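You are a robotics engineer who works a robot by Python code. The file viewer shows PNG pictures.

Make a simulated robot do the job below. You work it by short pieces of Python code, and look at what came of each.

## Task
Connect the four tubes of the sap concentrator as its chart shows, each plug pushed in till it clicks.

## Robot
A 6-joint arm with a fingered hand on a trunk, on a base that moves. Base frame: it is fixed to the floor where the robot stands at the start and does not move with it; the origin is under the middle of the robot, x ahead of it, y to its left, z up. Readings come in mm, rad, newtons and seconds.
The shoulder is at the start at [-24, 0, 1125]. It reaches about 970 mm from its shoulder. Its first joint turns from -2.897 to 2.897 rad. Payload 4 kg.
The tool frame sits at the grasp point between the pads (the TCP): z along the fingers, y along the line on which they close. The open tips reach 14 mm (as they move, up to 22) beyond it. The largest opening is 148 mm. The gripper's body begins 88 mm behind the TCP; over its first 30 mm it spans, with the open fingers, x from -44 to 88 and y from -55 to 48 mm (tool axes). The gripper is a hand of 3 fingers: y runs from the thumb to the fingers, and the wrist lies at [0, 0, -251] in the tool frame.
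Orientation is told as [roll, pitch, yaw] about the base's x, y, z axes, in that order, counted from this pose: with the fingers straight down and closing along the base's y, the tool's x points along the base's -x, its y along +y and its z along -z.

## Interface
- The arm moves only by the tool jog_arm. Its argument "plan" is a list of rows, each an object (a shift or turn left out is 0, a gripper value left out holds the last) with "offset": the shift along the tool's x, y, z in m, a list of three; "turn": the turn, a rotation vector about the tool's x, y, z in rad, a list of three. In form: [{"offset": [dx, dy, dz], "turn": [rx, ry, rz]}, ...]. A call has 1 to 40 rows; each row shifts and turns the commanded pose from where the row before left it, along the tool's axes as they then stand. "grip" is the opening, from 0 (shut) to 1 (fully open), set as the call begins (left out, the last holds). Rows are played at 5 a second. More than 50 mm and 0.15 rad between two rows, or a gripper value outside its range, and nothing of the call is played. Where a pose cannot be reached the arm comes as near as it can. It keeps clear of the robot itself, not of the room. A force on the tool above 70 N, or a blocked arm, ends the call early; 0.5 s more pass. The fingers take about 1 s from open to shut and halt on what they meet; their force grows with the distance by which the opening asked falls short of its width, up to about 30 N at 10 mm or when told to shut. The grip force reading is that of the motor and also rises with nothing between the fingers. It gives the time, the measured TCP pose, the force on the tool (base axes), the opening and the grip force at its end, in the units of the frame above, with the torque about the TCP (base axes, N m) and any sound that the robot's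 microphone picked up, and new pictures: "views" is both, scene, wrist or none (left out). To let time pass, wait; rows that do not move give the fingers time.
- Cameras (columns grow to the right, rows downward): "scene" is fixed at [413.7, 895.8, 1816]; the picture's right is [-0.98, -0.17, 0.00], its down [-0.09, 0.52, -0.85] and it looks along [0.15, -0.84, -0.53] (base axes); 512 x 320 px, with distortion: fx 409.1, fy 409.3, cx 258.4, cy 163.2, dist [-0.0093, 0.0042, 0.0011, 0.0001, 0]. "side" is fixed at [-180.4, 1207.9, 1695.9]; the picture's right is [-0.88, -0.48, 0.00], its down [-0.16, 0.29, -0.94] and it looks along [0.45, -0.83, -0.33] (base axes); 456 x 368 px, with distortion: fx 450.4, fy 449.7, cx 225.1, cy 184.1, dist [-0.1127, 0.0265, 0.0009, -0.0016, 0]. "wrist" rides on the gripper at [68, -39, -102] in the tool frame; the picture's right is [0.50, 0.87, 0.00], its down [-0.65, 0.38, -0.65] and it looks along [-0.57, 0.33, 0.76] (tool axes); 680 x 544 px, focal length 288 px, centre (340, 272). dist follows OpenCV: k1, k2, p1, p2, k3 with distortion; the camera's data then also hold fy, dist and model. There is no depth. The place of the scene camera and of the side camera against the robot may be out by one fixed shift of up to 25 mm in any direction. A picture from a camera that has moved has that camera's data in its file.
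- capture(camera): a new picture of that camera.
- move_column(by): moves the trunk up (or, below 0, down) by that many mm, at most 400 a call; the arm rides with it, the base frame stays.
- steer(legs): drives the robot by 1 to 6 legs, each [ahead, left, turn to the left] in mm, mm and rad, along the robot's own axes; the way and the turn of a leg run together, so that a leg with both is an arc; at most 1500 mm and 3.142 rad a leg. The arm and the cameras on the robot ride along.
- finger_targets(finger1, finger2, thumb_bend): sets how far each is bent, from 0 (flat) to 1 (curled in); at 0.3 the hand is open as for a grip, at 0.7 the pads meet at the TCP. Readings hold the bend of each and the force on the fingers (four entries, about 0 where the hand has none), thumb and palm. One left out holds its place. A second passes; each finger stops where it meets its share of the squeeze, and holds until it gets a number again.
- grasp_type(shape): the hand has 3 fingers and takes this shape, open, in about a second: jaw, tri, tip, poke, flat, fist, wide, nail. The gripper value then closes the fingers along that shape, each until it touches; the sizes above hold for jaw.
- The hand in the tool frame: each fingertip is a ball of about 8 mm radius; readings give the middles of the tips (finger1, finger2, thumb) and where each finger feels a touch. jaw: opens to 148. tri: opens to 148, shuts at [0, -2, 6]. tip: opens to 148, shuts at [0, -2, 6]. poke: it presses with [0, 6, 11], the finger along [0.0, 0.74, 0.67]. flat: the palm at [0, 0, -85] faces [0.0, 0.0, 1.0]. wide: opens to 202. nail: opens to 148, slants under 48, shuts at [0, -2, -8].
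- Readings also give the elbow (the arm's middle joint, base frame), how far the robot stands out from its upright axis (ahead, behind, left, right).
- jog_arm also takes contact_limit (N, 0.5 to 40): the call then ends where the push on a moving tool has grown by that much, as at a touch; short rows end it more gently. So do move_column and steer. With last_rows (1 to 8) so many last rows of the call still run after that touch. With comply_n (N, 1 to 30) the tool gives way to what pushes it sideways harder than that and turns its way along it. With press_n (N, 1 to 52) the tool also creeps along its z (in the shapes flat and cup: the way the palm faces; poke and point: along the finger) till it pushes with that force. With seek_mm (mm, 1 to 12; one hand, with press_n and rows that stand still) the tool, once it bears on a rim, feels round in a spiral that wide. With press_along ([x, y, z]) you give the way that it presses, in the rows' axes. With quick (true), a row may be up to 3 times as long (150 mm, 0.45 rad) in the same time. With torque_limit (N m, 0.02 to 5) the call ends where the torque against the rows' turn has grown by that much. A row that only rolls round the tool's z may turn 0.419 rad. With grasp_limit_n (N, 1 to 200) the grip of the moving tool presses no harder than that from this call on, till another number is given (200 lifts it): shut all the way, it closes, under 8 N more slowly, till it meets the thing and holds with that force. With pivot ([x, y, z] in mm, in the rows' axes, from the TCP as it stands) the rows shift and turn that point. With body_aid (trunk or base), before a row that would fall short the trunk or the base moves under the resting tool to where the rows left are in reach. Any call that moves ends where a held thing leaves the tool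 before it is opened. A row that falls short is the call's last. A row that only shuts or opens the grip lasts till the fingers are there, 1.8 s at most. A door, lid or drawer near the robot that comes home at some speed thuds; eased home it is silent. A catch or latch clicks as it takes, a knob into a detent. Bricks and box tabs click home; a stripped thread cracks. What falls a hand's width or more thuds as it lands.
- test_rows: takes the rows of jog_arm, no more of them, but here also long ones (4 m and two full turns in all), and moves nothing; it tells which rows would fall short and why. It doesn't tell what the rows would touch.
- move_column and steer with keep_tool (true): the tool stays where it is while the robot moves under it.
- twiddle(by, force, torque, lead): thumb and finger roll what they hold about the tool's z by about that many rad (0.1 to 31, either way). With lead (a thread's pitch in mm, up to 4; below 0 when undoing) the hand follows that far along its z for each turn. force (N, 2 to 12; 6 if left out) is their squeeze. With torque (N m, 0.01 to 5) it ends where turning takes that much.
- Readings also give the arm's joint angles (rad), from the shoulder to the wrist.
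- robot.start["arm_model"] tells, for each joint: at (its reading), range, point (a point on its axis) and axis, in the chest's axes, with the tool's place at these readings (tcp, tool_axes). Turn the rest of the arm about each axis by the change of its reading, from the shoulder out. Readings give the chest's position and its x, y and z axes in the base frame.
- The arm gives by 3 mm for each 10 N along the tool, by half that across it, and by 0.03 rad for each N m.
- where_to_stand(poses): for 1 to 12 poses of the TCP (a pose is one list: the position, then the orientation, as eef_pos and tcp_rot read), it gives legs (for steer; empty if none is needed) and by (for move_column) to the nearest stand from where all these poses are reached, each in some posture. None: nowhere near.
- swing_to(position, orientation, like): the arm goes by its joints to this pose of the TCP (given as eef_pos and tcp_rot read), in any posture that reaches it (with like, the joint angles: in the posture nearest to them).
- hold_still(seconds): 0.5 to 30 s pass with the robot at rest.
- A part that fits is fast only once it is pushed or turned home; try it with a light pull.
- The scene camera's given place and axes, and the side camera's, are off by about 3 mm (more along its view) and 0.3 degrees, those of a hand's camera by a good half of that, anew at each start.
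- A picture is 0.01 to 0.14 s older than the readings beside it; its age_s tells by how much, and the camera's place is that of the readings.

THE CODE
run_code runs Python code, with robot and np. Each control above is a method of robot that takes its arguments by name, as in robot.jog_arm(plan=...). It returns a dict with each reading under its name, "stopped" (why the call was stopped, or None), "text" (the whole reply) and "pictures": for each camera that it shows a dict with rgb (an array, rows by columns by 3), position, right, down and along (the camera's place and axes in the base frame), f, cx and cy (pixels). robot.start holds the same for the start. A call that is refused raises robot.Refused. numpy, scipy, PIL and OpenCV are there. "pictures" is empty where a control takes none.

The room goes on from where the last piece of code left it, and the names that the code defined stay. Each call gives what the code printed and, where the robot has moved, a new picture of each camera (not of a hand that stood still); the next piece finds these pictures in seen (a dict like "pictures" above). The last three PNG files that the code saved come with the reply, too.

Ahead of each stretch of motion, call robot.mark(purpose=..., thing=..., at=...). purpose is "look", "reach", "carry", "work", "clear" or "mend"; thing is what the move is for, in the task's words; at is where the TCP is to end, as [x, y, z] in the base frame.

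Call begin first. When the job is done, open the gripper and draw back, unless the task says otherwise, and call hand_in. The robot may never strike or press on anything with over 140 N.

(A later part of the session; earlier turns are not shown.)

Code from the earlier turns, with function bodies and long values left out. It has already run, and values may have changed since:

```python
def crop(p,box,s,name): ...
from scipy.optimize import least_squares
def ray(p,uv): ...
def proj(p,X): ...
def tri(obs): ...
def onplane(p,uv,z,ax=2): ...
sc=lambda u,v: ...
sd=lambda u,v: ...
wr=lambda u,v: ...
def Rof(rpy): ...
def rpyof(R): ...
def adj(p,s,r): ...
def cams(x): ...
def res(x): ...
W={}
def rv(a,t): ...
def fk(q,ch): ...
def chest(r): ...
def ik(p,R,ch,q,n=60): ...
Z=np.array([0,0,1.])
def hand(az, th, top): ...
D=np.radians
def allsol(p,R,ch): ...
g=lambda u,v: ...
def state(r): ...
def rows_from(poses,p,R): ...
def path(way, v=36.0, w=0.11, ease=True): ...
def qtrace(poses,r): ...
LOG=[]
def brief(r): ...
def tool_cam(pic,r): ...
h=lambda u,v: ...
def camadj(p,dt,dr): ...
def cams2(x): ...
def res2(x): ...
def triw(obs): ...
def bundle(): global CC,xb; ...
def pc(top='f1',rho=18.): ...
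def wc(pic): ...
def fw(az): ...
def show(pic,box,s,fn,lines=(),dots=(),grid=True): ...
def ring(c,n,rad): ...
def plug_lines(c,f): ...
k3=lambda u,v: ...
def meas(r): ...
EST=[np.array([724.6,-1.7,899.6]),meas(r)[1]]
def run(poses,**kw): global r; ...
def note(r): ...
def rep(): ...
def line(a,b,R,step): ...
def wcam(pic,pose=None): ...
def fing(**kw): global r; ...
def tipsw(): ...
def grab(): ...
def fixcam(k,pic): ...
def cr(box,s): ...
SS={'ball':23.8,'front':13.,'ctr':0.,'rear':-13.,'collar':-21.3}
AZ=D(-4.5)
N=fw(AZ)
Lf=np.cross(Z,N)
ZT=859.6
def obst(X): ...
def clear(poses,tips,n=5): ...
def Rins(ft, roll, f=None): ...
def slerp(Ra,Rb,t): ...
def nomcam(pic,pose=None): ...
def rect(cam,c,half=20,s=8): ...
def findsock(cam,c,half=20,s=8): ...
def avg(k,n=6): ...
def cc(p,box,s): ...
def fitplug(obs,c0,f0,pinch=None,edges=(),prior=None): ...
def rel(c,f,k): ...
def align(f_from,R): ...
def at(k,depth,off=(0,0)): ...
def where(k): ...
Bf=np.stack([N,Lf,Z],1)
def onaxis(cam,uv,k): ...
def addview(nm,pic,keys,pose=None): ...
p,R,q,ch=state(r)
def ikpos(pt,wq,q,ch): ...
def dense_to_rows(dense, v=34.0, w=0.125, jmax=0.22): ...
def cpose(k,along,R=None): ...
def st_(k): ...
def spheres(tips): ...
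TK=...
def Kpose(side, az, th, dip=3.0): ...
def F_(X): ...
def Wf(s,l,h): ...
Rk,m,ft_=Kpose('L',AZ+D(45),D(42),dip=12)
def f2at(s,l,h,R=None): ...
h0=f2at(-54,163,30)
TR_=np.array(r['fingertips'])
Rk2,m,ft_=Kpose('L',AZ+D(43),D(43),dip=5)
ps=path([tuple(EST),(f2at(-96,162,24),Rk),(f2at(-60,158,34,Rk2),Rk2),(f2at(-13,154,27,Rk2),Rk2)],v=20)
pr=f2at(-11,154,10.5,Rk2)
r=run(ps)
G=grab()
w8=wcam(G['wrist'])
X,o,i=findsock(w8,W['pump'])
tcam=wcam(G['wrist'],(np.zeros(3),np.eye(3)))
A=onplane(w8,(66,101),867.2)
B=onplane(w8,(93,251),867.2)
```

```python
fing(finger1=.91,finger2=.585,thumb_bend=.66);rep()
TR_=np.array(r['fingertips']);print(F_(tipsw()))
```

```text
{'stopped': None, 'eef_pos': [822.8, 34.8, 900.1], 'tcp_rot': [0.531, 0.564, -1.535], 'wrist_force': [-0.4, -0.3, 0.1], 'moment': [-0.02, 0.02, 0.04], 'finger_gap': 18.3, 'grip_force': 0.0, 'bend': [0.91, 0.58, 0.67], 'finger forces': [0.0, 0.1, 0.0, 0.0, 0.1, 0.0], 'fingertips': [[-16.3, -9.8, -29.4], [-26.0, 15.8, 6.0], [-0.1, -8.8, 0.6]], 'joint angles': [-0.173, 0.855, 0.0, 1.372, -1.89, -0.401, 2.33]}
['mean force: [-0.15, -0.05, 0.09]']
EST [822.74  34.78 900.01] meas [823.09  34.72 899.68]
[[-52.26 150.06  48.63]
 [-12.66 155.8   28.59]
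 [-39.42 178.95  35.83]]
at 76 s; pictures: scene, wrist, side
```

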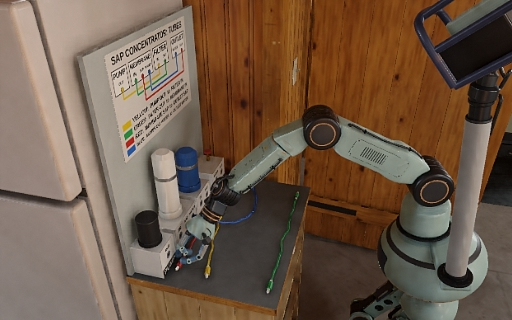

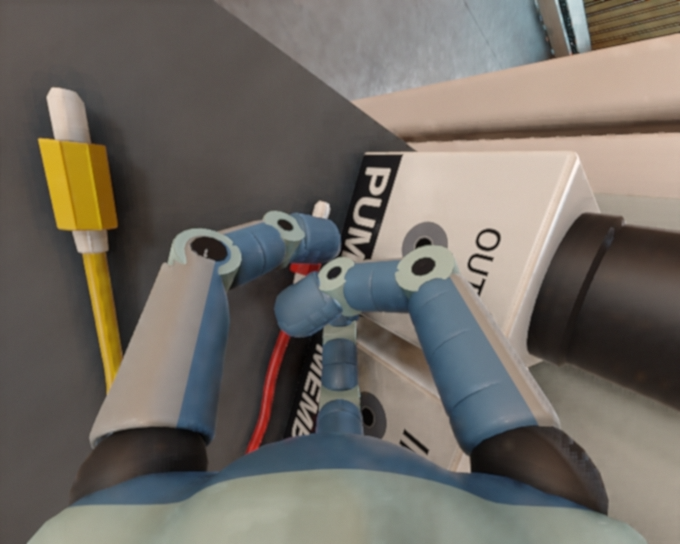

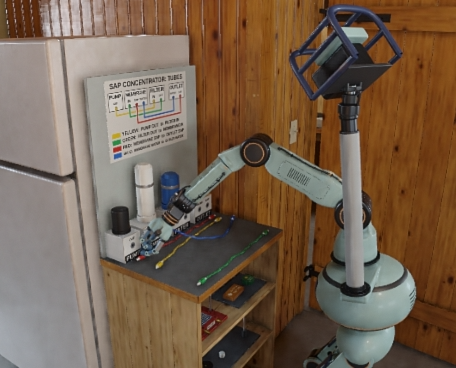

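```python
TK['L']=TR_.copy()
ps=line(EST[0],f2at(-10.8,154,10.8,Rk2),Rk2,4.5)
r=run(ps,contact_limit=6);rep();print(F_(tipsw()))
if not r['stopped']:
    Rk3,m,ft_=Kpose('L',AZ+D(72),D(43),dip=8)
    ps=path([tuple(EST),(f2at(-28,154,11,Rk2),slerp(Rk2,Rk3,.15)),(f2at(-50,154,11,Rk3),Rk3)],v=8,w=.08)
    ps=[(f2at(*F_(p+R@TR_[1])[:2],11,R),R) for p,R in ps]
    print(clear(ps,TR_),qtrace(ps,r)[-1]);print({nm:F_(ps[-1][0]+Rk3@c).round().tolist() for nm,c,rad in spheres(TR_) if nm[:2]!='f1' or nm=='f1pip'})
    robot.mark(purpose="work",thing="red tube's left plug, drawn off the panel",at=list(map(float,ps[-1][0])))
    r=run(ps);rep();print(F_(tipsw()))
G=grab();w8=wcam(G['wrist'])
show(w8,(230,160,430,360),5,'a.png',[],list(tipsw()))
crop(G['scene'],(150,220,250,300),10,'b.png')
```

```text
{'stopped': None, 'eef_pos': [824.6, 32.2, 882.8], 'tcp_rot': [0.531, 0.564, -1.535], 'wrist_force': [0.4, -1.5, 0.7], 'moment': [0.0, -0.02, 0.01], 'finger_gap': 17.6, 'grip_force': 0.3, 'bend': [0.91, 0.58, 0.67], 'finger forces': [0.1, 0.5, 0.0, 0.0, 0.1, 0.1], 'fingertips': [[-16.3, -9.8, -29.4], [-26.9, 15.5, 7.5], [-0.8, -7.8, -0.3]], 'joint angles': [-0.169, 0.89, 0.0, 1.358, -1.838, -0.4, 2.272]}
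['touch: [-, [-26.5, 10.0, 11.2], -]']
EST [824.8   32.72 882.19] meas [824.79  32.77 882.49]
[[-50.4  148.23  31.4 ]
 [-10.3  154.08   9.67]
 [-37.03 175.92  19.35]]
[('table', (2.0, 'f2tip')), ('box', (4.2, 'f2tip')), ('black', (26.2, 'f2tip')), ('white', (39.4, 'f2pip')), ('plug mwat', (69.1, 'f2palm'))] [-0.11  0.88  1.39 -1.97 -0.65  2.01  0.  ]
{'f1pip': [-85.0, 166.0, 68.0], 'f2tip': [-50.0, 154.0, 11.0], 'f2dip': [-45.0, 138.0, 20.0], 'f2mid': [-43.0, 125.0, 29.0], 'f2pip': [-40.0, 112.0, 38.0], 'f2prox': [-53.0, 102.0, 57.0], 'f2root': [-66.0, 91.0, 76.0], 'f2palm': [-75.0, 84.0, 89.0], 'thtip': [-84.0, 165.0, 16.0], 'thdip': [-100.0, 152.0, 21.0], 'thmid': [-114.0, 143.0, 23.0], 'thpip': [-127.0, 133.0, 26.0], 'thprox': [-130.0, 119.0, 45.0], 'throot': [-133.0, 105.0, 65.0], 'thpalm': [-132.0, 96.0, 80.0], 'palm': [-108.0, 90.0, 111.0], 'neck': [-117.0, 66.0, 139.0], 'neck2': [-127.0, 41.0, 168.0], 'wrist': [-140.0, 9.0, 206.0], 'cam': [-171.0, 145.0, 116.0]}
{'stopped': None, 'eef_pos': [776.4, 27.0, 880.6], 'tcp_rot': [0.565, 0.51, -1.116], 'wrist_force': [-0.1, -0.2, 0.0], 'moment': [0.01, -0.03, -0.02], 'finger_gap': 18.1, 'grip_force': 0.0, 'bend': [0.91, 0.58, 0.67], 'finger forces': [0.0, 0.0, 0.0, 0.0, 0.0, 0.1], 'fingertips': [[-16.3, -9.8, -29.4], [-26.5, 15.4, 6.0], [-0.9, -9.1, 0.2]], 'joint angles': [-0.108, 0.878, 0.0, 1.382, -1.977, -0.653, 2.012]}
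[]
EST [777.6   27.45 880.3 ] meas [777.57  27.14 880.43]
[[-85.33 133.43  29.96]
 [-50.18 153.05  10.68]
 [-84.06 163.71  15.99]]
at 80 s; pictures: scene, wrist, side, a.png, b.png
```

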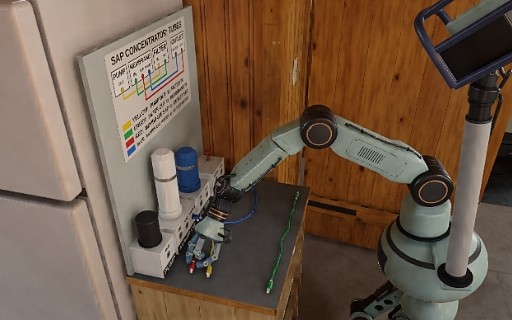

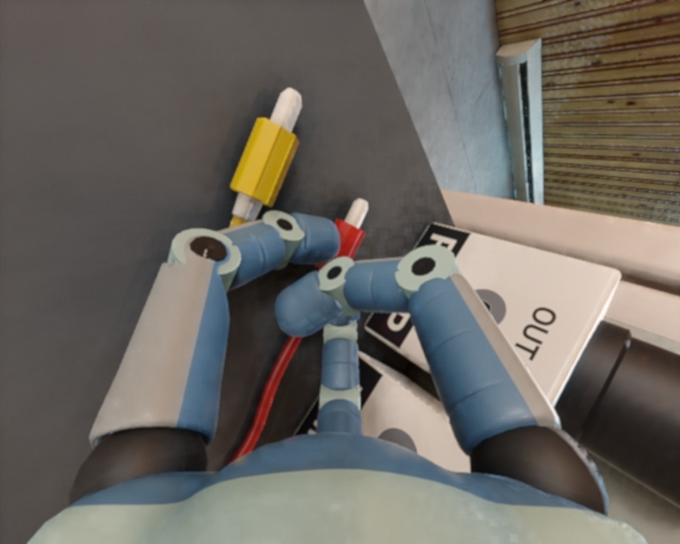

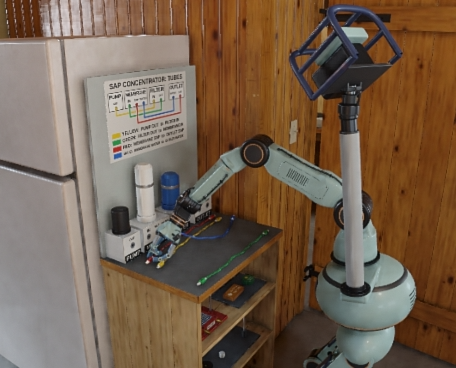

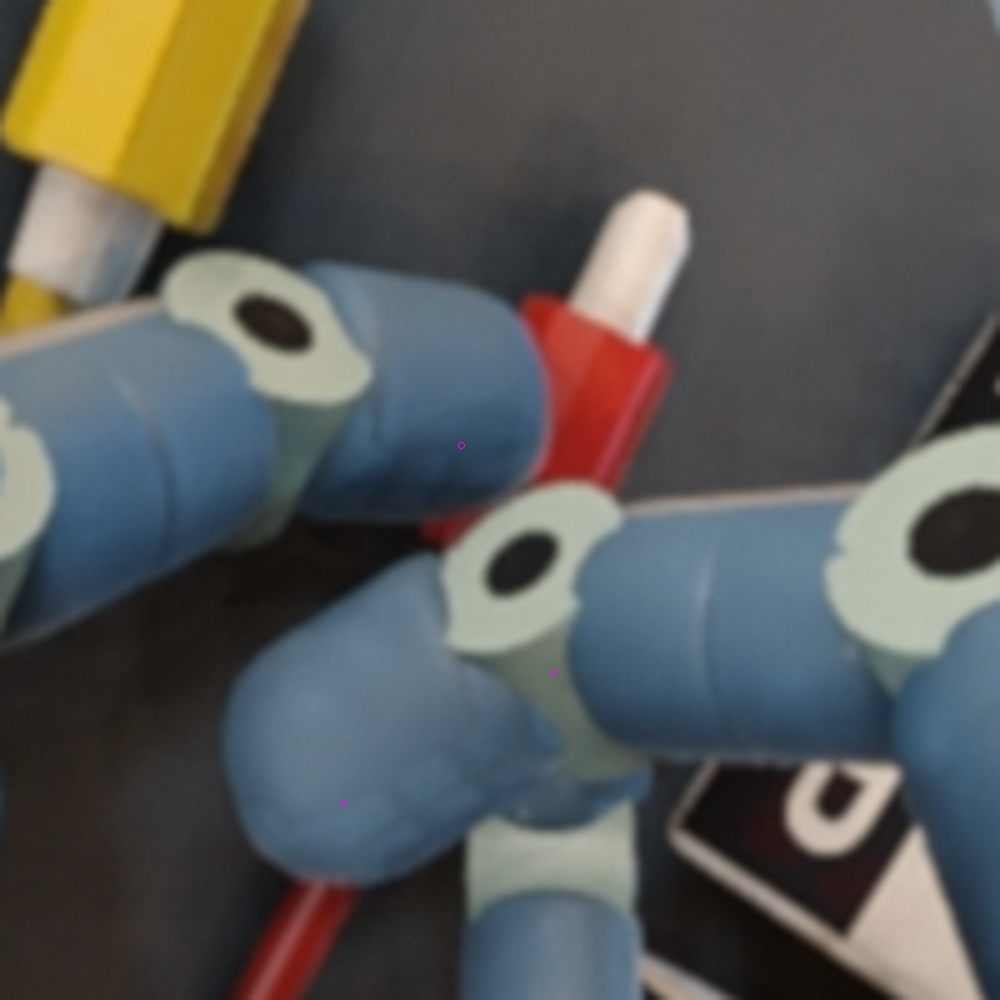

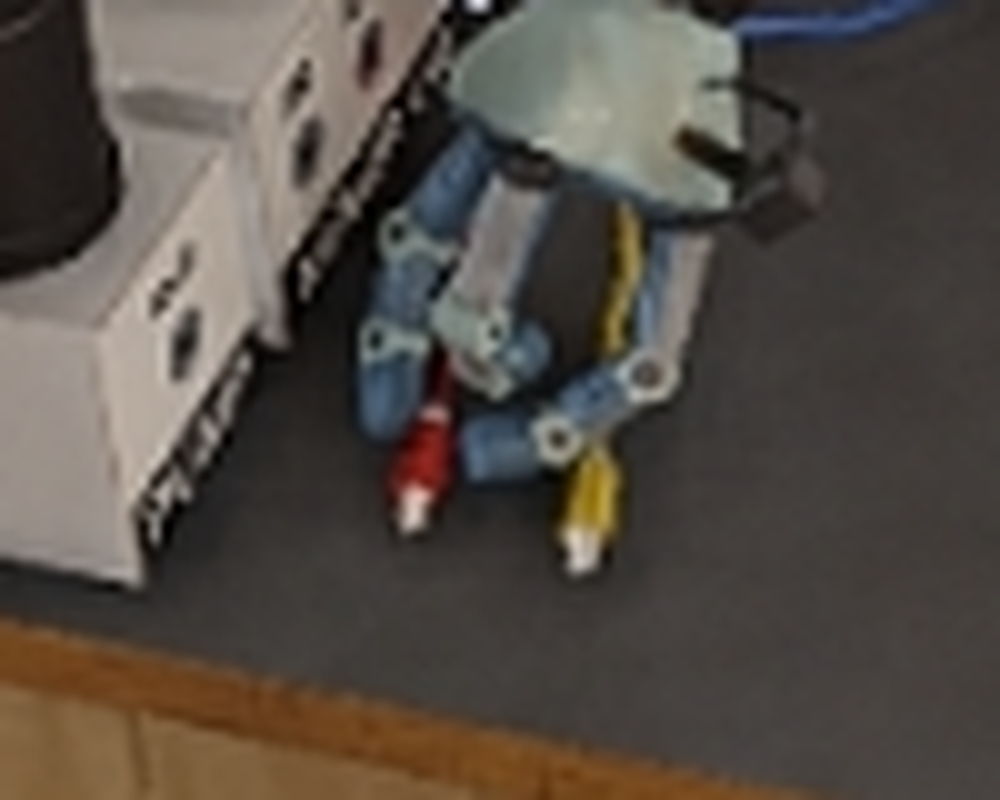

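```python
BR=7.4;HP=ZT+7.4
def tableplug(cam,obs,edges=()):
    A=onplane(cam,obs[0][0],HP);B=onplane(cam,obs[-1][0],HP);a0=np.arctan2(*(A-B)[[1,0]]);c0=A-fw(a0)*SS[obs[0][1]]
    def rs(x):
        c=np.array([x[0],x[1],HP]);f=fw(x[2]);o=[]
        for uv,s_ in obs:o+=list(proj(cam,c+f*SS.get(s_,s_))[0]-uv)
        for uv,rad in edges:
            oo,d=ray(cam,uv);n=np.cross(d,f);o.append((abs((c-oo)@n)/np.linalg.norm(n)-rad-x[3])*3)
        return np.r_[o,x[3]/.4]
    s=least_squares(rs,[c0[0],c0[1],a0,0]);c=np.array([s.x[0],s.x[1],HP])
    print('plug',F_(c),'heading off the panel normal %.1f'%np.degrees(s.x[2]-AZ),'res',s.fun);return c,s.x[2]
k5=cr((230,160),5)
ctr,az=tableplug(w8,[(k5(652,230),'ball'),(k5(597,328),'front')],[(k5(668,365),7.5),(k5(618,485),7.5),(k5(527,300),7.5),(k5(425,528),7.5)])
yc,yaz=tableplug(w8,[((290.5,98),'ball'),((243,217),'collar')])
show(w8,(230,160,430,360),5,'a.png',plug_lines(ctr,fw(az))+plug_lines(yc,fw(yaz)),list(tipsw()))
TK['L']=np.array(r['fingertips'])
for psi in(88,93,97):
    Rg,m,ft_=Kpose('L',AZ+D(psi),D(43),dip=3);g0=ctr-fw(az)*6.5-Rg@m+Z*1.5
    print(psi,clear([(g0,Rg)],TK['L']),[s_ for s_ in allsol(g0,Rg,ch) if s_[4]<0]);print({nm:F_(g0+Rg@c).round().tolist() for nm,c,rad in spheres(TK['L']) if nm[:2]=='th'})
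```

```text
plug [-66.84 171.43   7.4 ] heading off the panel normal 103.5 res [-1.16 -0.12  0.87 -0.02 -0.55  0.84  0.34  0.11  0.9 ]
plug [-123.22  175.41    7.4 ] heading off the panel normal 105.3 res [-0.9   1.06  0.53 -1.31  0.  ]
88 [('table', (-1.0, 'f2tip')), ('box', (18.7, 'f2pip')), ('black', (50.4, 'f2dip')), ('white', (58.2, 'f2pip')), ('plug mwat', (65.3, 'palm'))] [array([-0.09,  0.94,  1.26, -2.09, -0.8 ,  1.85])]
{'thtip': [-83.0, 166.0, 10.0], 'thdip': [-96.0, 149.0, 14.0], 'thmid': [-107.0, 137.0, 15.0], 'thpip': [-117.0, 124.0, 17.0], 'thprox': [-118.0, 110.0, 36.0], 'throot': [-119.0, 96.0, 56.0], 'thpalm': [-117.0, 87.0, 71.0]}
93 [('table', (-1.0, 'f2tip')), ('box', (15.5, 'f2pip')), ('black', (48.1, 'f2mid')), ('white', (53.8, 'f2palm')), ('plug mwat', (60.5, 'palm'))] [array([-0.08,  0.98,  1.18, -2.15, -0.89,  1.85])]
{'thtip': [-83.0, 164.0, 10.0], 'thdip': [-94.0, 147.0, 14.0], 'thmid': [-104.0, 133.0, 15.0], 'thpip': [-114.0, 120.0, 17.0], 'thprox': [-113.0, 106.0, 36.0], 'throot': [-113.0, 92.0, 56.0], 'thpalm': [-110.0, 83.0, 71.0]}
97 [('table', (-1.0, 'f2tip')), ('box', (13.1, 'f2pip')), ('black', (44.9, 'f2pip')), ('white', (49.4, 'f2palm')), ('plug mwat', (57.2, 'palm'))] [array([-0.07,  1.01,  1.11, -2.2 , -0.96,  1.85])]
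{'thtip': [-83.0, 163.0, 10.0], 'thdip': [-93.0, 145.0, 14.0], 'thmid': [-102.0, 131.0, 15.0], 'thpip': [-110.0, 116.0, 17.0], 'thprox': [-109.0, 102.0, 36.0], 'throot': [-107.0, 89.0, 56.0], 'thpalm': [-104.0, 80.0, 71.0]}
at 80 s; pictures: a.png
```

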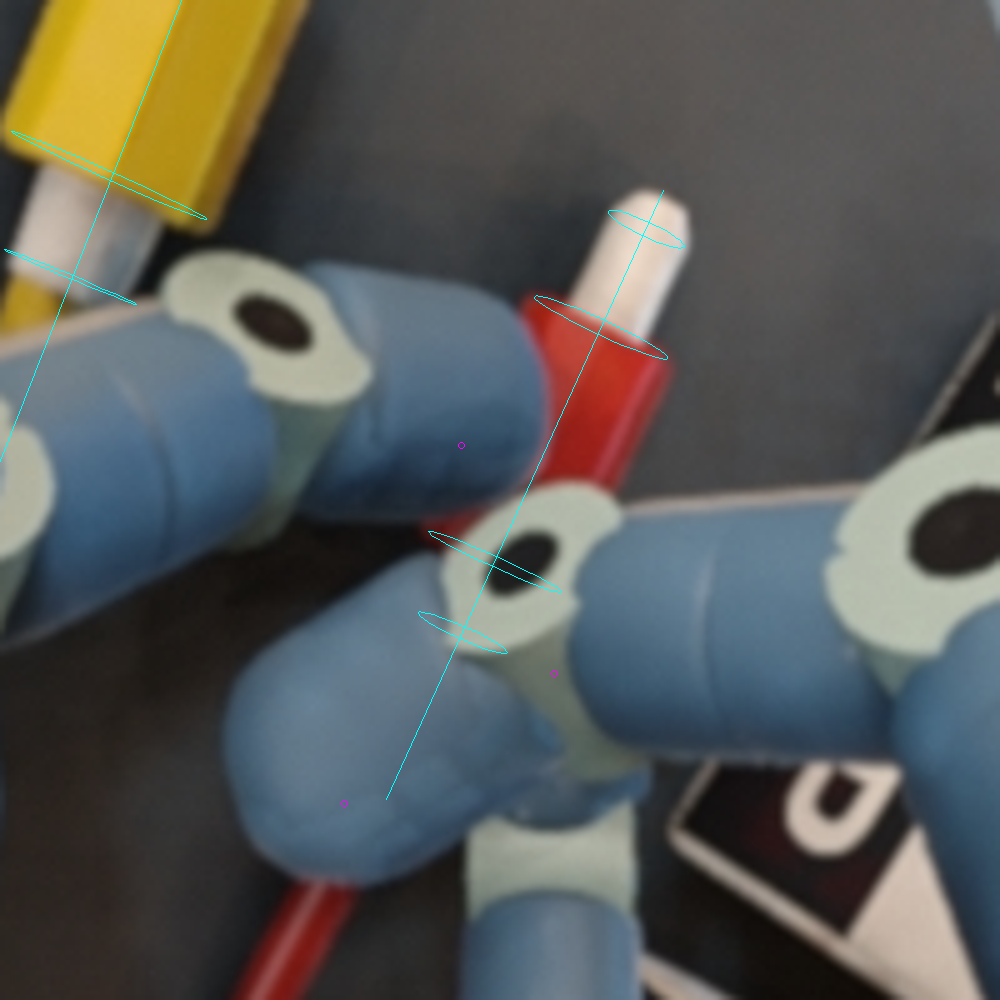

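```python
Rg,m,ft_=Kpose('L',AZ+D(99.5),D(38),dip=4)
pin=ctr-fw(az)*7;pin[2]=ZT
g0=pin-Rg@m
ps=path([tuple(EST),(g0+Z*12.5,Rg)],v=5,w=.1,ease=True)+line(g0+Z*12.5,g0+Z*5.5,Rg,2.5)+[(g0+Z*5.5,Rg)]*2
print(clear(ps[:-5],TK['L']),qtrace(ps,r)[-1])
robot.mark(purpose="reach",thing="red tube's left plug",at=list(map(float,g0+Z*8)))
r=run(ps);EST[:]=[g0+Z*5.5,Rg];rep();print(F_(tipsw()))
G=grab();w8=wcam(G['wrist'],meas(r))
show(w8,(230,160,430,360),5,'a.png',plug_lines(ctr,fw(az)),list(tipsw()))
```

```text
[('table', (1.7, 'f2tip')), ('box', (11.4, 'f2pip')), ('white', (38.8, 'wrist')), ('black', (41.0, 'f2pip')), ('plug mwat', (66.7, 'palm'))] [-0.1   1.03  1.04 -2.34 -0.98  1.95  0.  ]
{'stopped': None, 'eef_pos': [777.4, 27.9, 877.8], 'tcp_rot': [0.559, 0.387, -0.642], 'wrist_force': [-1.4, 0.9, 11.6], 'moment': [-0.01, -0.3, 0.03], 'finger_gap': 18.1, 'grip_force': 6.3, 'bend': [0.91, 0.58, 0.67], 'finger forces': [0.1, 12.0, 0.0, 0.1, 0.0, 0.1], 'fingertips': [[-16.3, -9.8, -29.4], [-24.1, 14.8, 6.4], [-0.9, -9.1, 0.2]], 'joint angles': [-0.096, 1.019, 0.0, 1.04, -2.339, -0.981, 1.946]}
['mean force: [-0.07, -0.61, 8.98]', 'touch: [-, [-26.7, 10.1, 14.7], -]']
EST [776.48  28.68 871.26] meas [776.95  28.14 877.16]
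[[-71.06 134.81  29.68]
 [-49.22 168.13  10.69]
 [-82.32 161.18  12.6 ]]
at 83 s; pictures: scene, wrist, side, a.png
```

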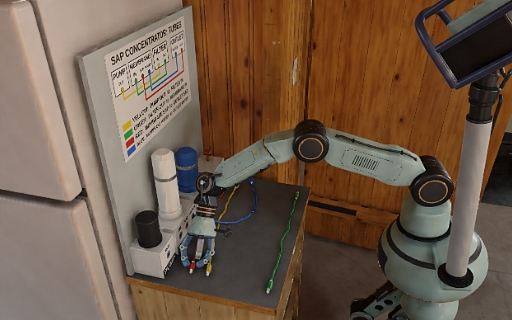

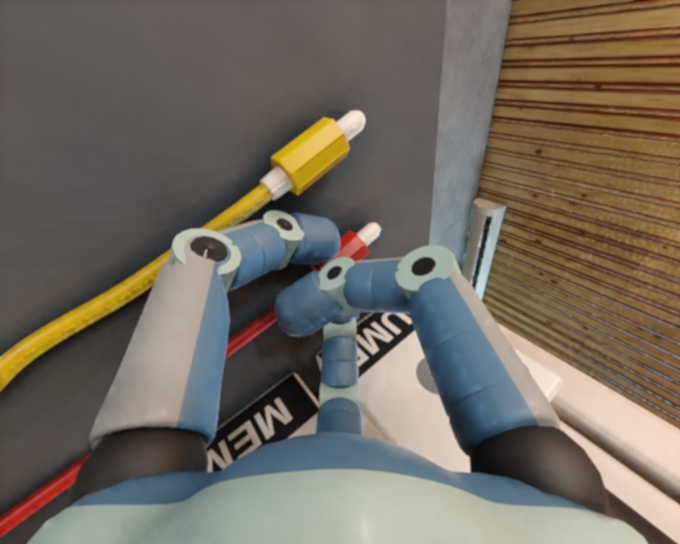

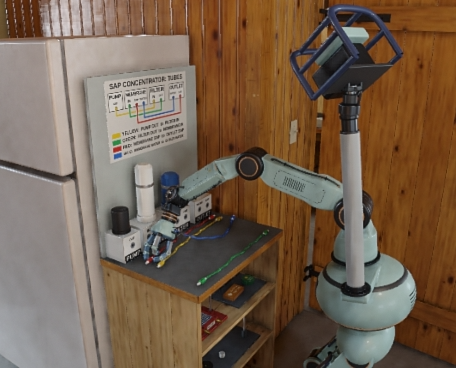

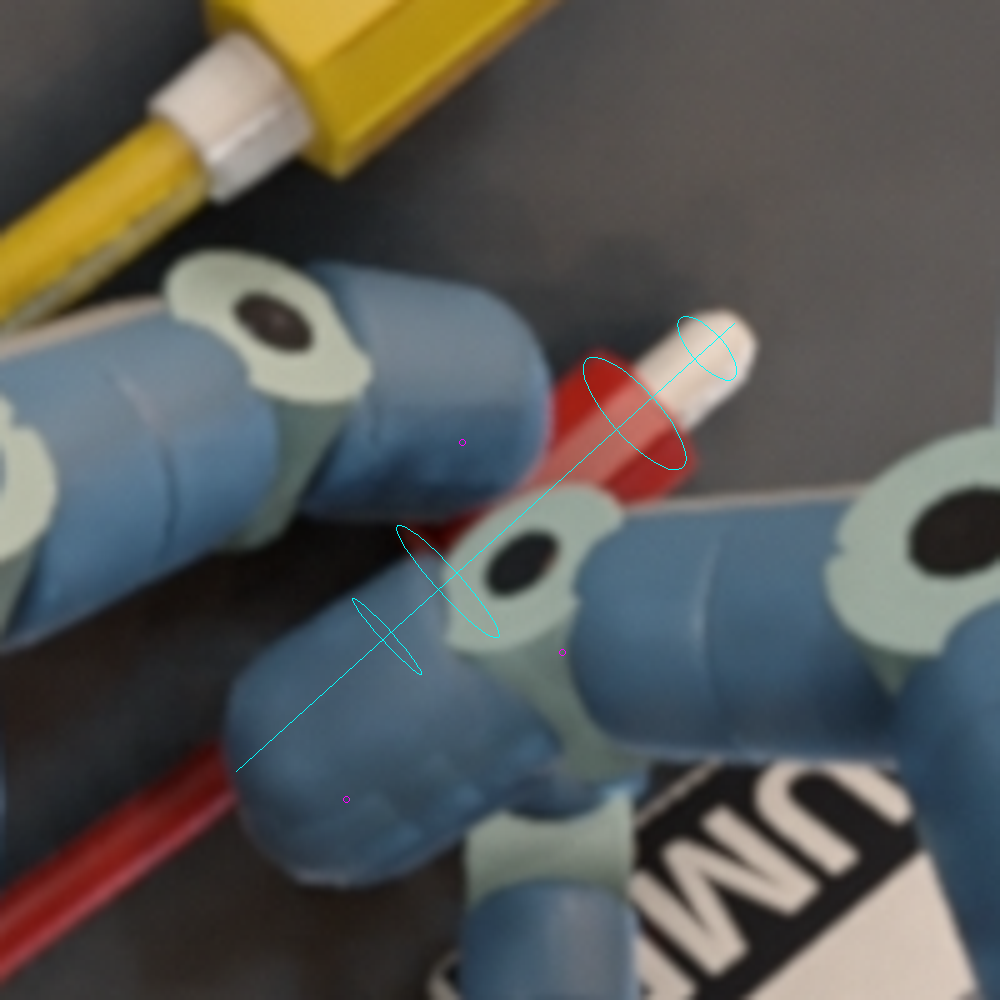

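```python
Rg2=Kpose('L',AZ+D(99.5),D(38),dip=-1.5)[0]
g1=pin-Rg2@m+Z*5
r=run([(g1,slerp(Rg,Rg2,.5)),(g1,Rg2),(g1,Rg2),(g1,Rg2)]);EST[:]=[g1,Rg2];rep();print(F_(tipsw()))
fing(finger2=.68,thumb_bend=.69);rep();print(F_(tipsw()))
G=grab();w8=wcam(G['wrist'],meas(r))
show(w8,(230,160,430,360),5,'a.png',plug_lines(ctr,fw(az)),list(tipsw()))
```

```text
{'stopped': None, 'eef_pos': [776.7, 26.3, 875.7], 'tcp_rot': [0.624, 0.311, -0.621], 'wrist_force': [0.8, -3.5, 9.2], 'moment': [-0.05, -0.21, -0.07], 'finger_gap': 12.3, 'grip_force': 3.3, 'bend': [0.91, 0.58, 0.64], 'finger forces': [0.1, 7.5, 0.0, 0.0, 0.0, 0.1], 'fingertips': [[-16.3, -9.8, -29.4], [-24.8, 14.4, 7.0], [-0.3, -9.5, -6.3]], 'joint angles': [-0.096, 0.97, 0.0, 1.164, -2.244, -0.862, 1.784]}
['mean force: [-0.89, -0.91, 12.37]', 'touch: [-, [-27.0, 10.7, 15.8], -]']
EST [775.94  28.63 869.58] meas [776.94  26.58 875.15]
[[-72.21 133.09  27.82]
 [-48.18 166.38  10.58]
 [-83.02 155.67  15.04]]
{'stopped': None, 'eef_pos': [776.7, 27.6, 873.2], 'tcp_rot': [0.622, 0.316, -0.622], 'wrist_force': [2.2, 0.3, 8.9], 'moment': [-0.1, -0.07, -0.04], 'finger_gap': 15.8, 'grip_force': 4.9, 'bend': [0.91, 0.61, 0.68], 'finger forces': [0.0, 6.0, 0.0, 0.1, 4.6, 0.1], 'fingertips': [[-16.3, -9.8, -29.4], [-20.2, 14.9, 7.2], [0.3, -6.0, -3.1]], 'joint angles': [-0.096, 0.976, 0.0, 1.159, -2.246, -0.867, 1.789]}
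['mean force: [0.74, -2.11, 7.26]', 'touch: [-, [-20.1, 10.5, 14.9], [-3.2, -31.2, -5.4]]']
EST [775.94  28.63 869.58] meas [777.03  27.52 872.86]
[[-72.11 134.03  25.48]
 [-51.63 170.02   9.66]
 [-81.2  161.02  12.43]]
at 85 s; pictures: scene, wrist, side, a.png
```

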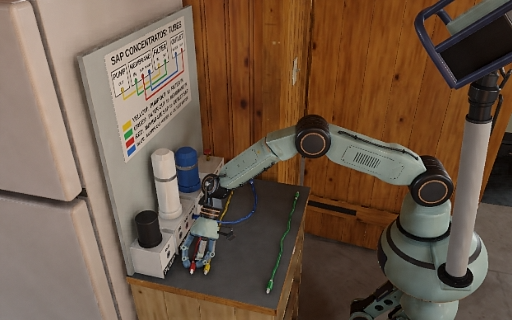

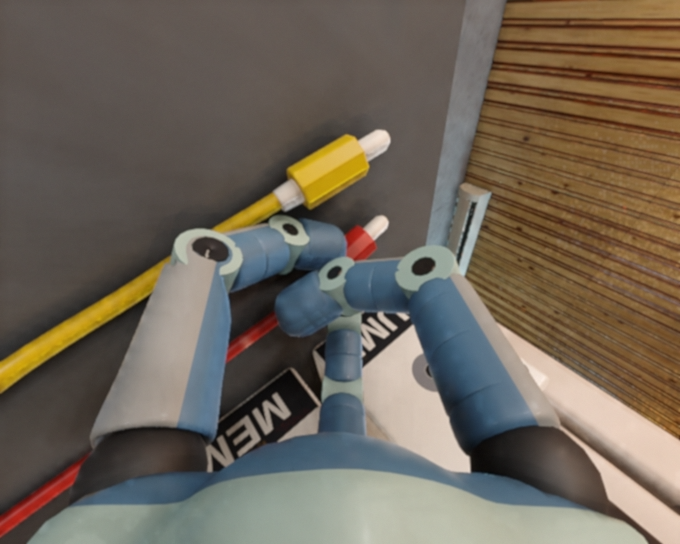

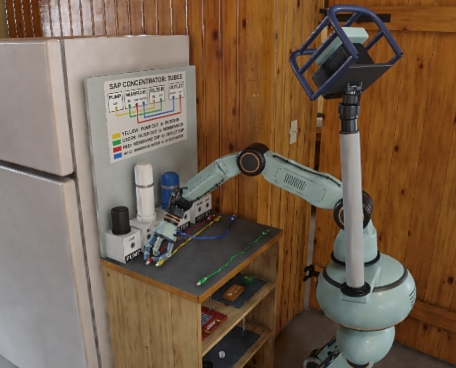

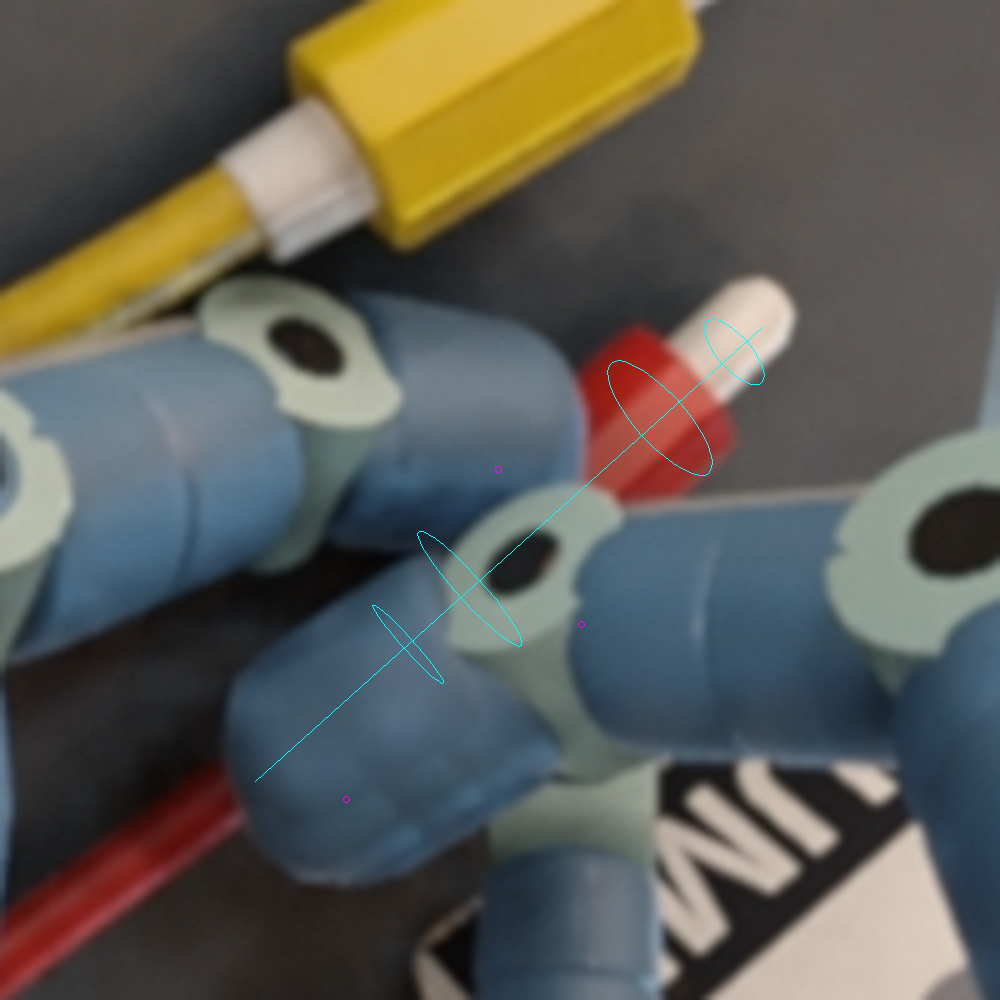

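```python
fing(finger2=.76,thumb_bend=.72);rep();T=tipsw();print(F_(T),np.linalg.norm(T[1]-T[2]))
G=grab();w8=wcam(G['wrist'],meas(r))
show(w8,(230,160,430,360),5,'a.png',plug_lines(ctr,fw(az)),list(tipsw()))
crop(G['scene'],(170,235,220,285),16,'b.png')
```

```text
{'stopped': None, 'eef_pos': [776.5, 29.2, 872.1], 'tcp_rot': [0.623, 0.317, -0.618], 'wrist_force': [3.3, 1.8, 8.5], 'moment': [-0.12, 0.11, 0.03], 'finger_gap': 18.0, 'grip_force': 14.0, 'bend': [0.91, 0.61, 0.7], 'finger forces': [0.0, 9.4, 0.1, 0.1, 18.1, 0.1], 'fingertips': [[-14.7, -9.1, -28.7], [-15.5, 17.9, 10.6], [-0.3, -3.6, -0.3]], 'joint angles': [-0.096, 0.977, 0.0, 1.155, -2.243, -0.871, 1.785]}
['mean force: [0.26, 0.86, 5.96]', 'touch: [-, [-11.9, 13.6, 9.0], [-4.4, -0.4, 8.0]]']
EST [775.94  28.63 869.58] meas [777.4   28.7  872.83]
[[-72.57 136.87  25.72]
 [-53.2  177.58  10.17]
 [-78.81 165.15  11.37]] 28.497368299546558
at 90 s; pictures: scene, wrist, side, a.png, b.png
```

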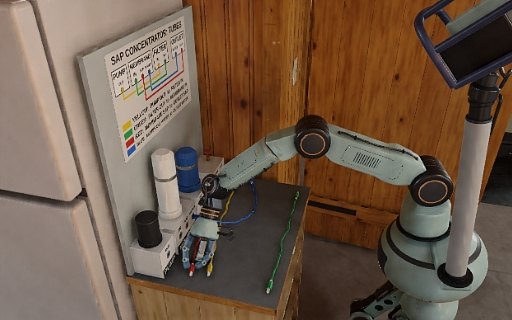

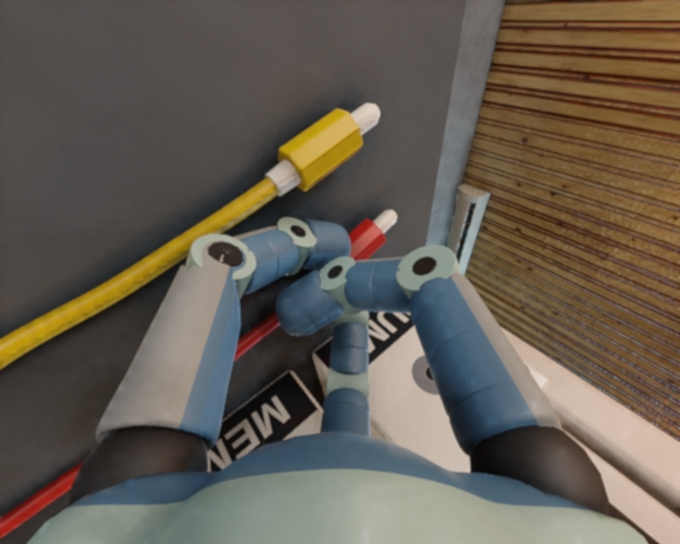

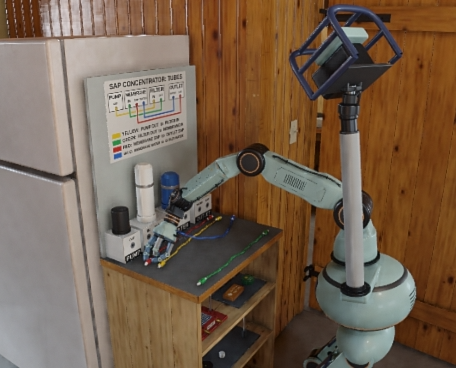

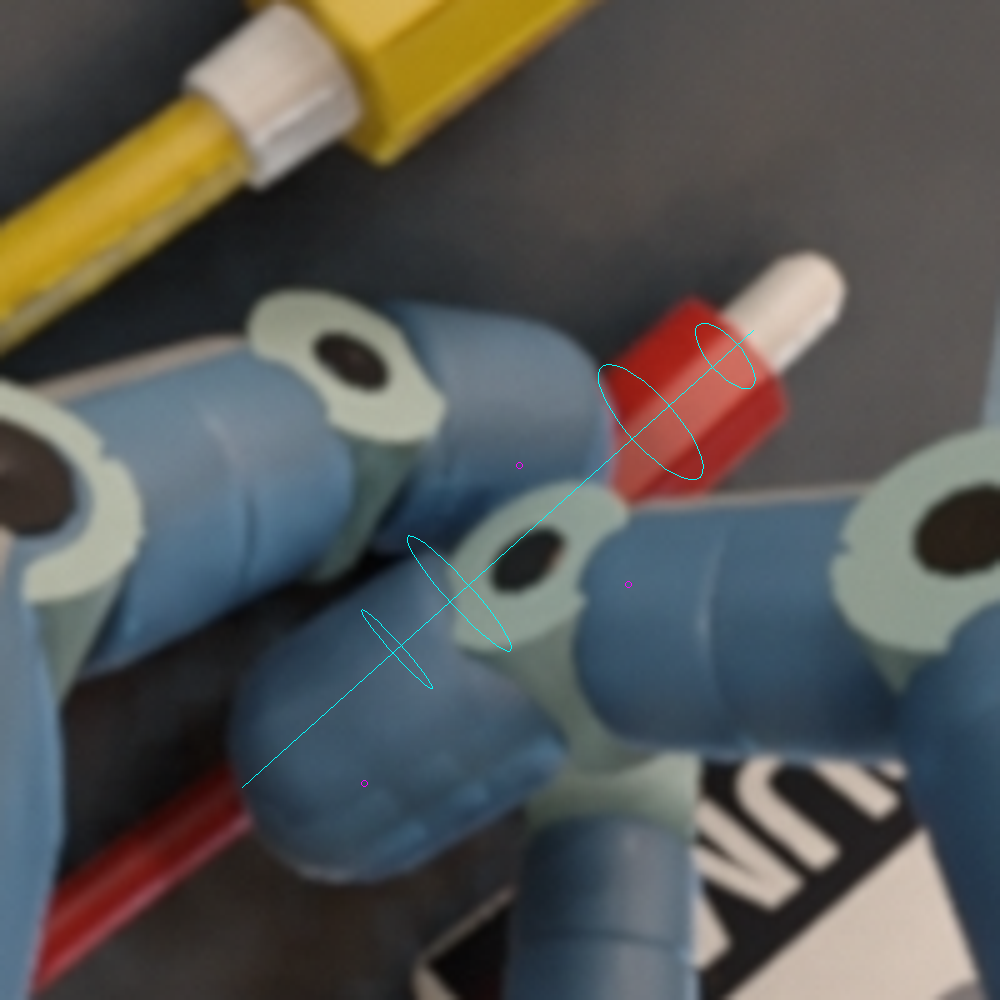

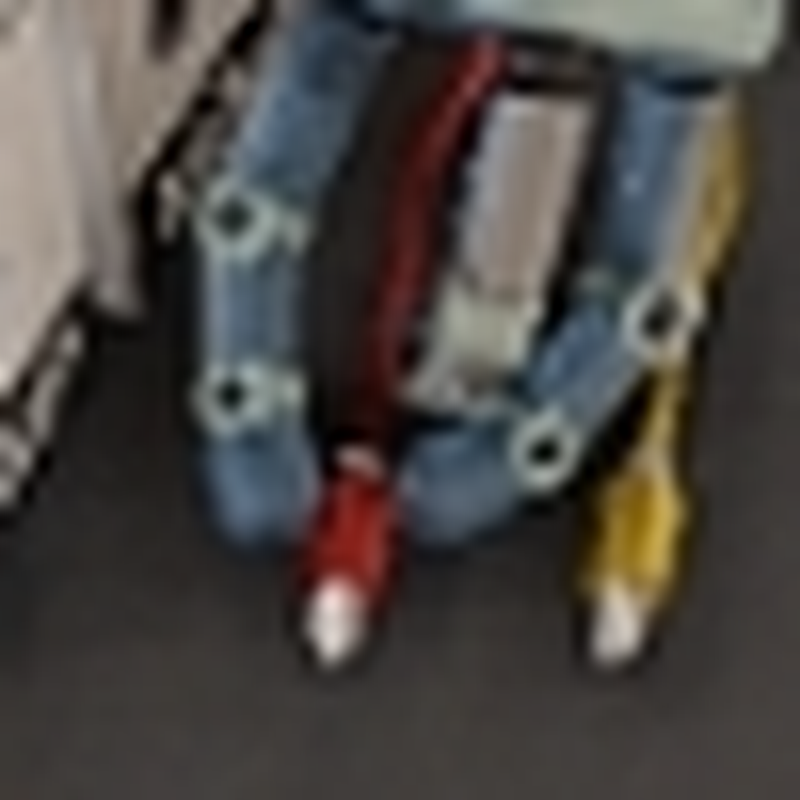

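```python
a0=EST[0].copy();Rg=EST[1]
robot.mark(purpose="carry",thing="red tube's left plug",at=list(map(float,W['msap']-N*50)))
r=run([(a0+Z*z-N*s_,Rg) for z,s_ in((4,0),(10,0),(18,1),(28,3),(40,6),(48,8))]);rep();T=tipsw();print(F_(T),np.linalg.norm(T[1]-T[2]))
G=grab();w8=wcam(G['wrist'])
show(w8,(290,170,440,320),6,'a.png',[],list(T))
crop(G['scene'],(170,220,220,270),16,'b.png');crop(G['side'],(135,220,185,270),16,'c.png')
```

```text
{'stopped': None, 'eef_pos': [766.8, 29.2, 917.5], 'tcp_rot': [0.617, 0.322, -0.62], 'wrist_force': [0.8, -0.2, -0.3], 'moment': [0.01, 0.01, 0.03], 'finger_gap': 14.5, 'grip_force': 13.6, 'bend': [0.91, 0.6, 0.74], 'finger forces': [0.0, 10.4, 0.1, 0.0, 16.9, 0.0], 'fingertips': [[-15.7, -8.8, -29.6], [-21.6, 8.4, 11.0], [0.1, 4.4, -7.7]], 'joint angles': [-0.099, 0.876, 0.0, 1.22, -2.272, -0.894, 1.831]}
['touch: [-, [-17.1, 7.7, 8.5], [-2.2, 3.6, -7.4]]']
EST [767.92  29.09 917.64] meas [767.79  28.7  917.78]
[[-81.17 135.27  71.28]
 [-63.28 168.32  47.48]
 [-84.69 164.75  66.59]] 28.92369271030238
at 92 s; pictures: scene, wrist, side, a.png, b.png, c.png
```

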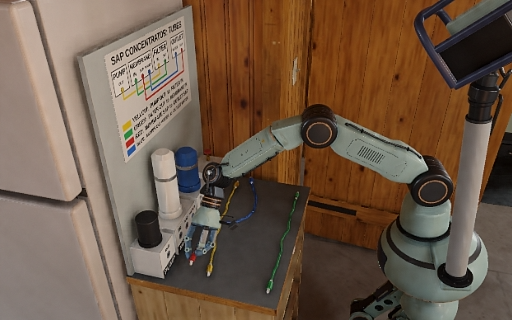

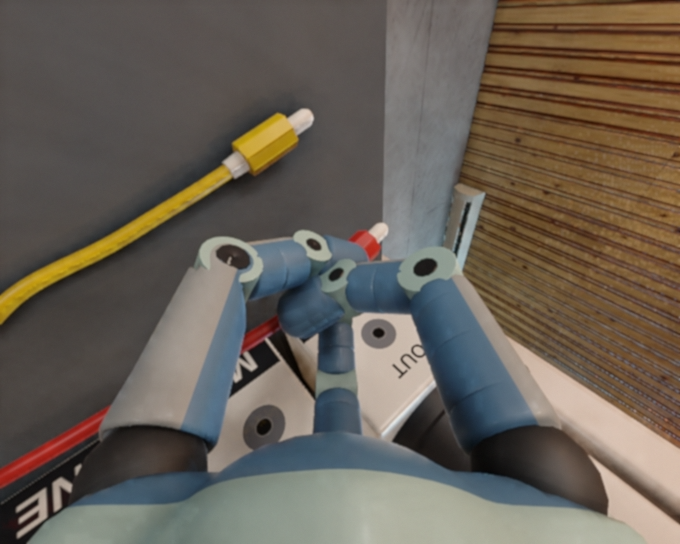

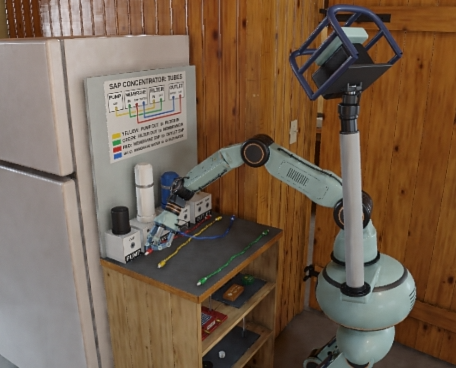

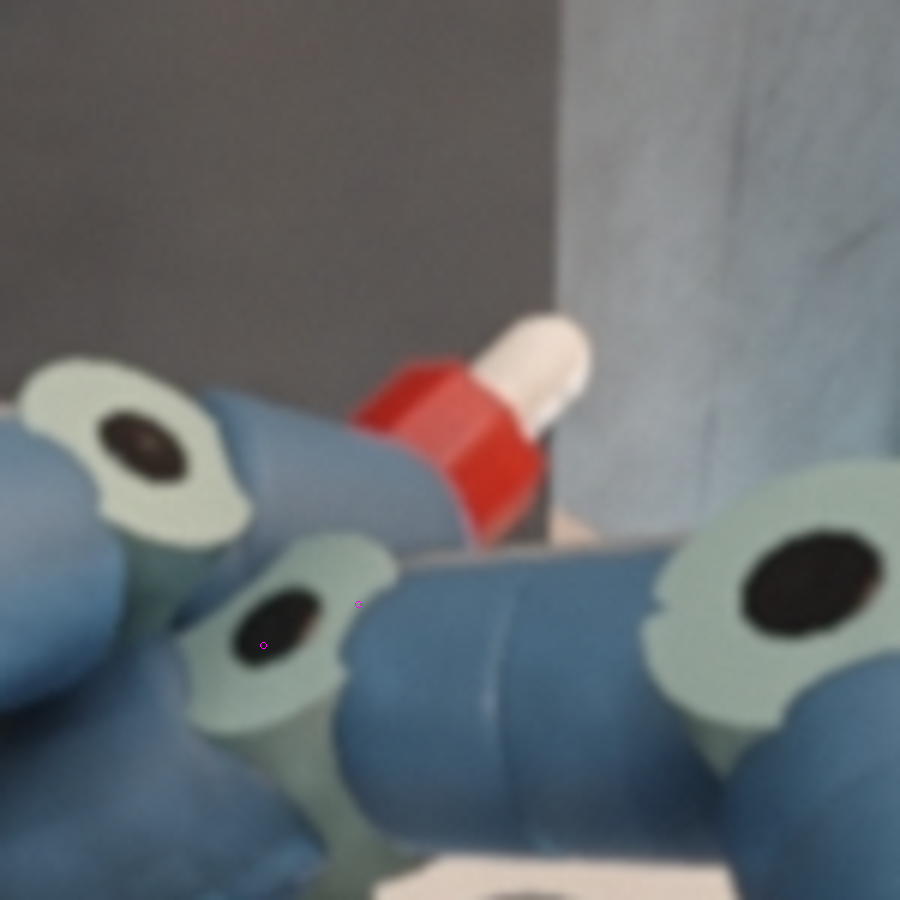

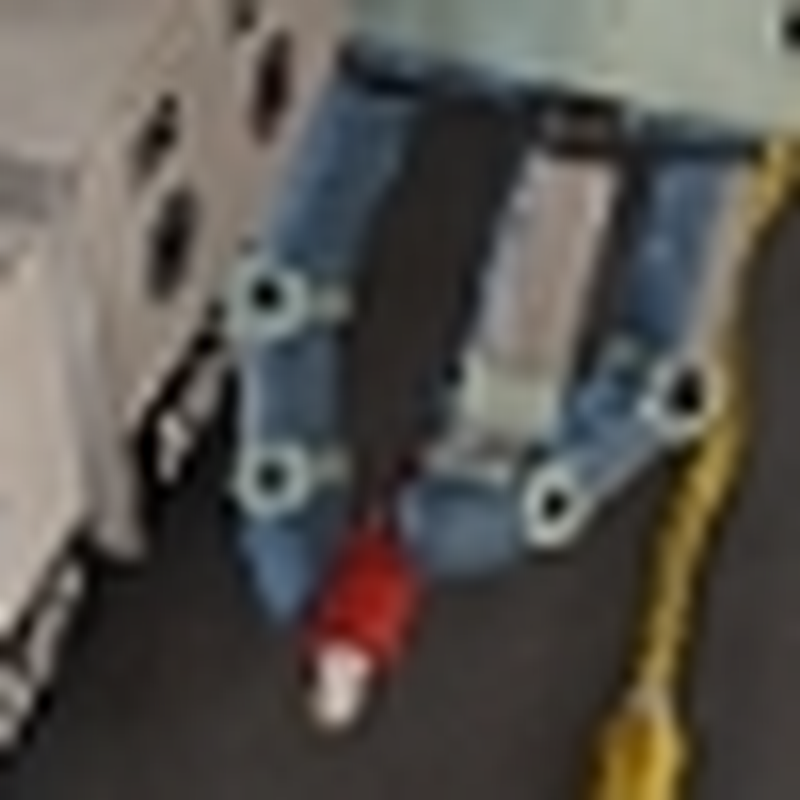

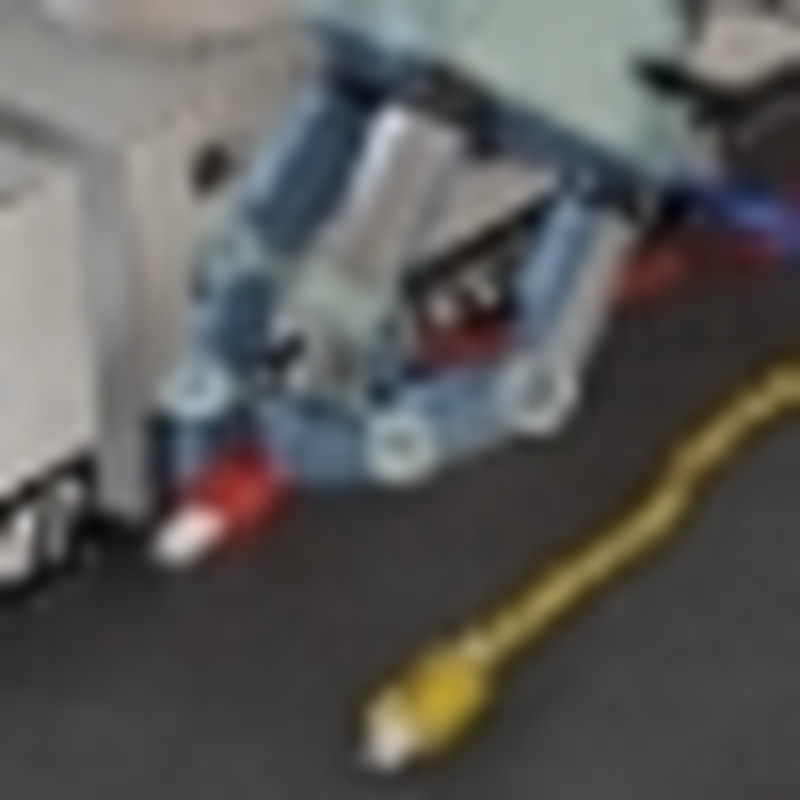

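```python
k6=cr((290,170),6);sc_,sd_=fixcam('scene',G['scene']),fixcam('side',G['side'])
ks,kd=cr((170,220),16),cr((135,220),16)
c,f=fitplug([(w8,k6(545,360),'ball',1.),(w8,k6(478,425),'front',2.),(sc_,ks(337,695),'ball',.5),(sc_,ks(366,597),'ctr',.8),(sd_,kd(180,543),'ball',.5),(sd_,kd(235,495),'ctr',.9)],
   T[1:].mean(0)+fw(az)*8,fw(az),T[1:],edges=[(w8,k6(357,417),7.6,.25),(w8,k6(405,366),7.6,.25),(w8,k6(547,475),7.6,.25),(w8,k6(490,540),7.6,.25)])
ct,ft=EST[1].T@(c-EST[0]),EST[1].T@f;print('tool',ct,ft,'along',(T-c)@f)
show(w8,(290,170,440,320),6,'a.png',plug_lines(c,f),list(T))
tp=np.array(r['fingertips'])
TUBES={'blue':np.array([Wf(-35,0,59),Wf(-60,0,56),Wf(-90,2,45),Wf(-120,0,30),Wf(-150,-12,15),Wf(-180,-35,5)])}
_obst0=obst
def obst(X):
    o=_obst0(X)
    for k,L in TUBES.items():
        a,b=L[:-1],L[1:];t=np.clip(((X-a)*(b-a)).sum(1)/((b-a)**2).sum(1),0,1);o['tube '+k]=np.linalg.norm(a+(b-a)*t[:,None]-X,axis=1).min()-3.5
    return o
for roll in(-35,-25,0,20,30,40):
    Ri=Rins(ft,D(roll));pi_=W['msap']-N*13-Ri@ct
    print(roll,[s_ for s_ in allsol(pi_,Ri,ch) if s_[4]<0],clear([(pi_,Ri)],tp,4))
```

```text
plug [779.35  38.56 913.18] az 90.8 el -10.5 sd [0.61 0.65 0.49] [2.07 1.76] res [-0.53 -0.75 -0.58  0.3   0.33  1.01  0.7   0.03  0.35  0.34  0.56 -0.58 -0.26  0.72 -0.52  0.17  0.16 -0.28  0.76  0.87]
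tool [-5.01  9.93 10.79] [0.5  0.44 0.75] along [-44.21  -9.13 -14.17]
-35 [array([-0.38,  0.87,  1.48,  1.46, -0.78, -0.75])] [('box', (12.8, 'f2tip')), ('plug mwat', (15.6, 'f2dip')), ('tube blue', (20.2, 'f2dip')), ('white', (23.4, 'f2tip'))]
-25 [array([-0.35,  0.81,  1.53,  1.42, -0.64, -0.6 ])] [('box', (12.8, 'f2tip')), ('plug mwat', (13.3, 'f2dip')), ('tube blue', (17.8, 'f2dip')), ('white', (23.3, 'f2tip'))]
0 [array([-0.23,  0.72,  1.65,  0.94, -0.31,  0.11])] [('plug mwat', (3.7, 'f2mid')), ('tube blue', (7.9, 'f2pip')), ('box', (12.8, 'f2tip')), ('white', (22.7, 'f2tip'))]
20 [array([-0.12,  0.7 ,  1.71, -0.22, -0.31,  1.43])] [('tube blue', (-5.2, 'f2pip')), ('plug mwat', (1.5, 'f2pip')), ('box', (12.8, 'f2tip')), ('white', (22.3, 'f2tip'))]
30 [array([-0.07,  0.72,  1.73, -0.54, -0.43,  1.84])] [('tube blue', (-7.0, 'f2pip')), ('plug mwat', (2.3, 'f2pip')), ('box', (12.8, 'f2tip')), ('white', (22.1, 'f2tip'))]
40 [array([-0.02,  0.74,  1.73, -0.7 , -0.58,  2.07])] [('tube blue', (-2.5, 'f2pip')), ('plug mwat', (6.0, 'f2pip')), ('box', (12.8, 'f2tip')), ('white', (22.0, 'f2tip'))]
at 92 s; pictures: a.png
```

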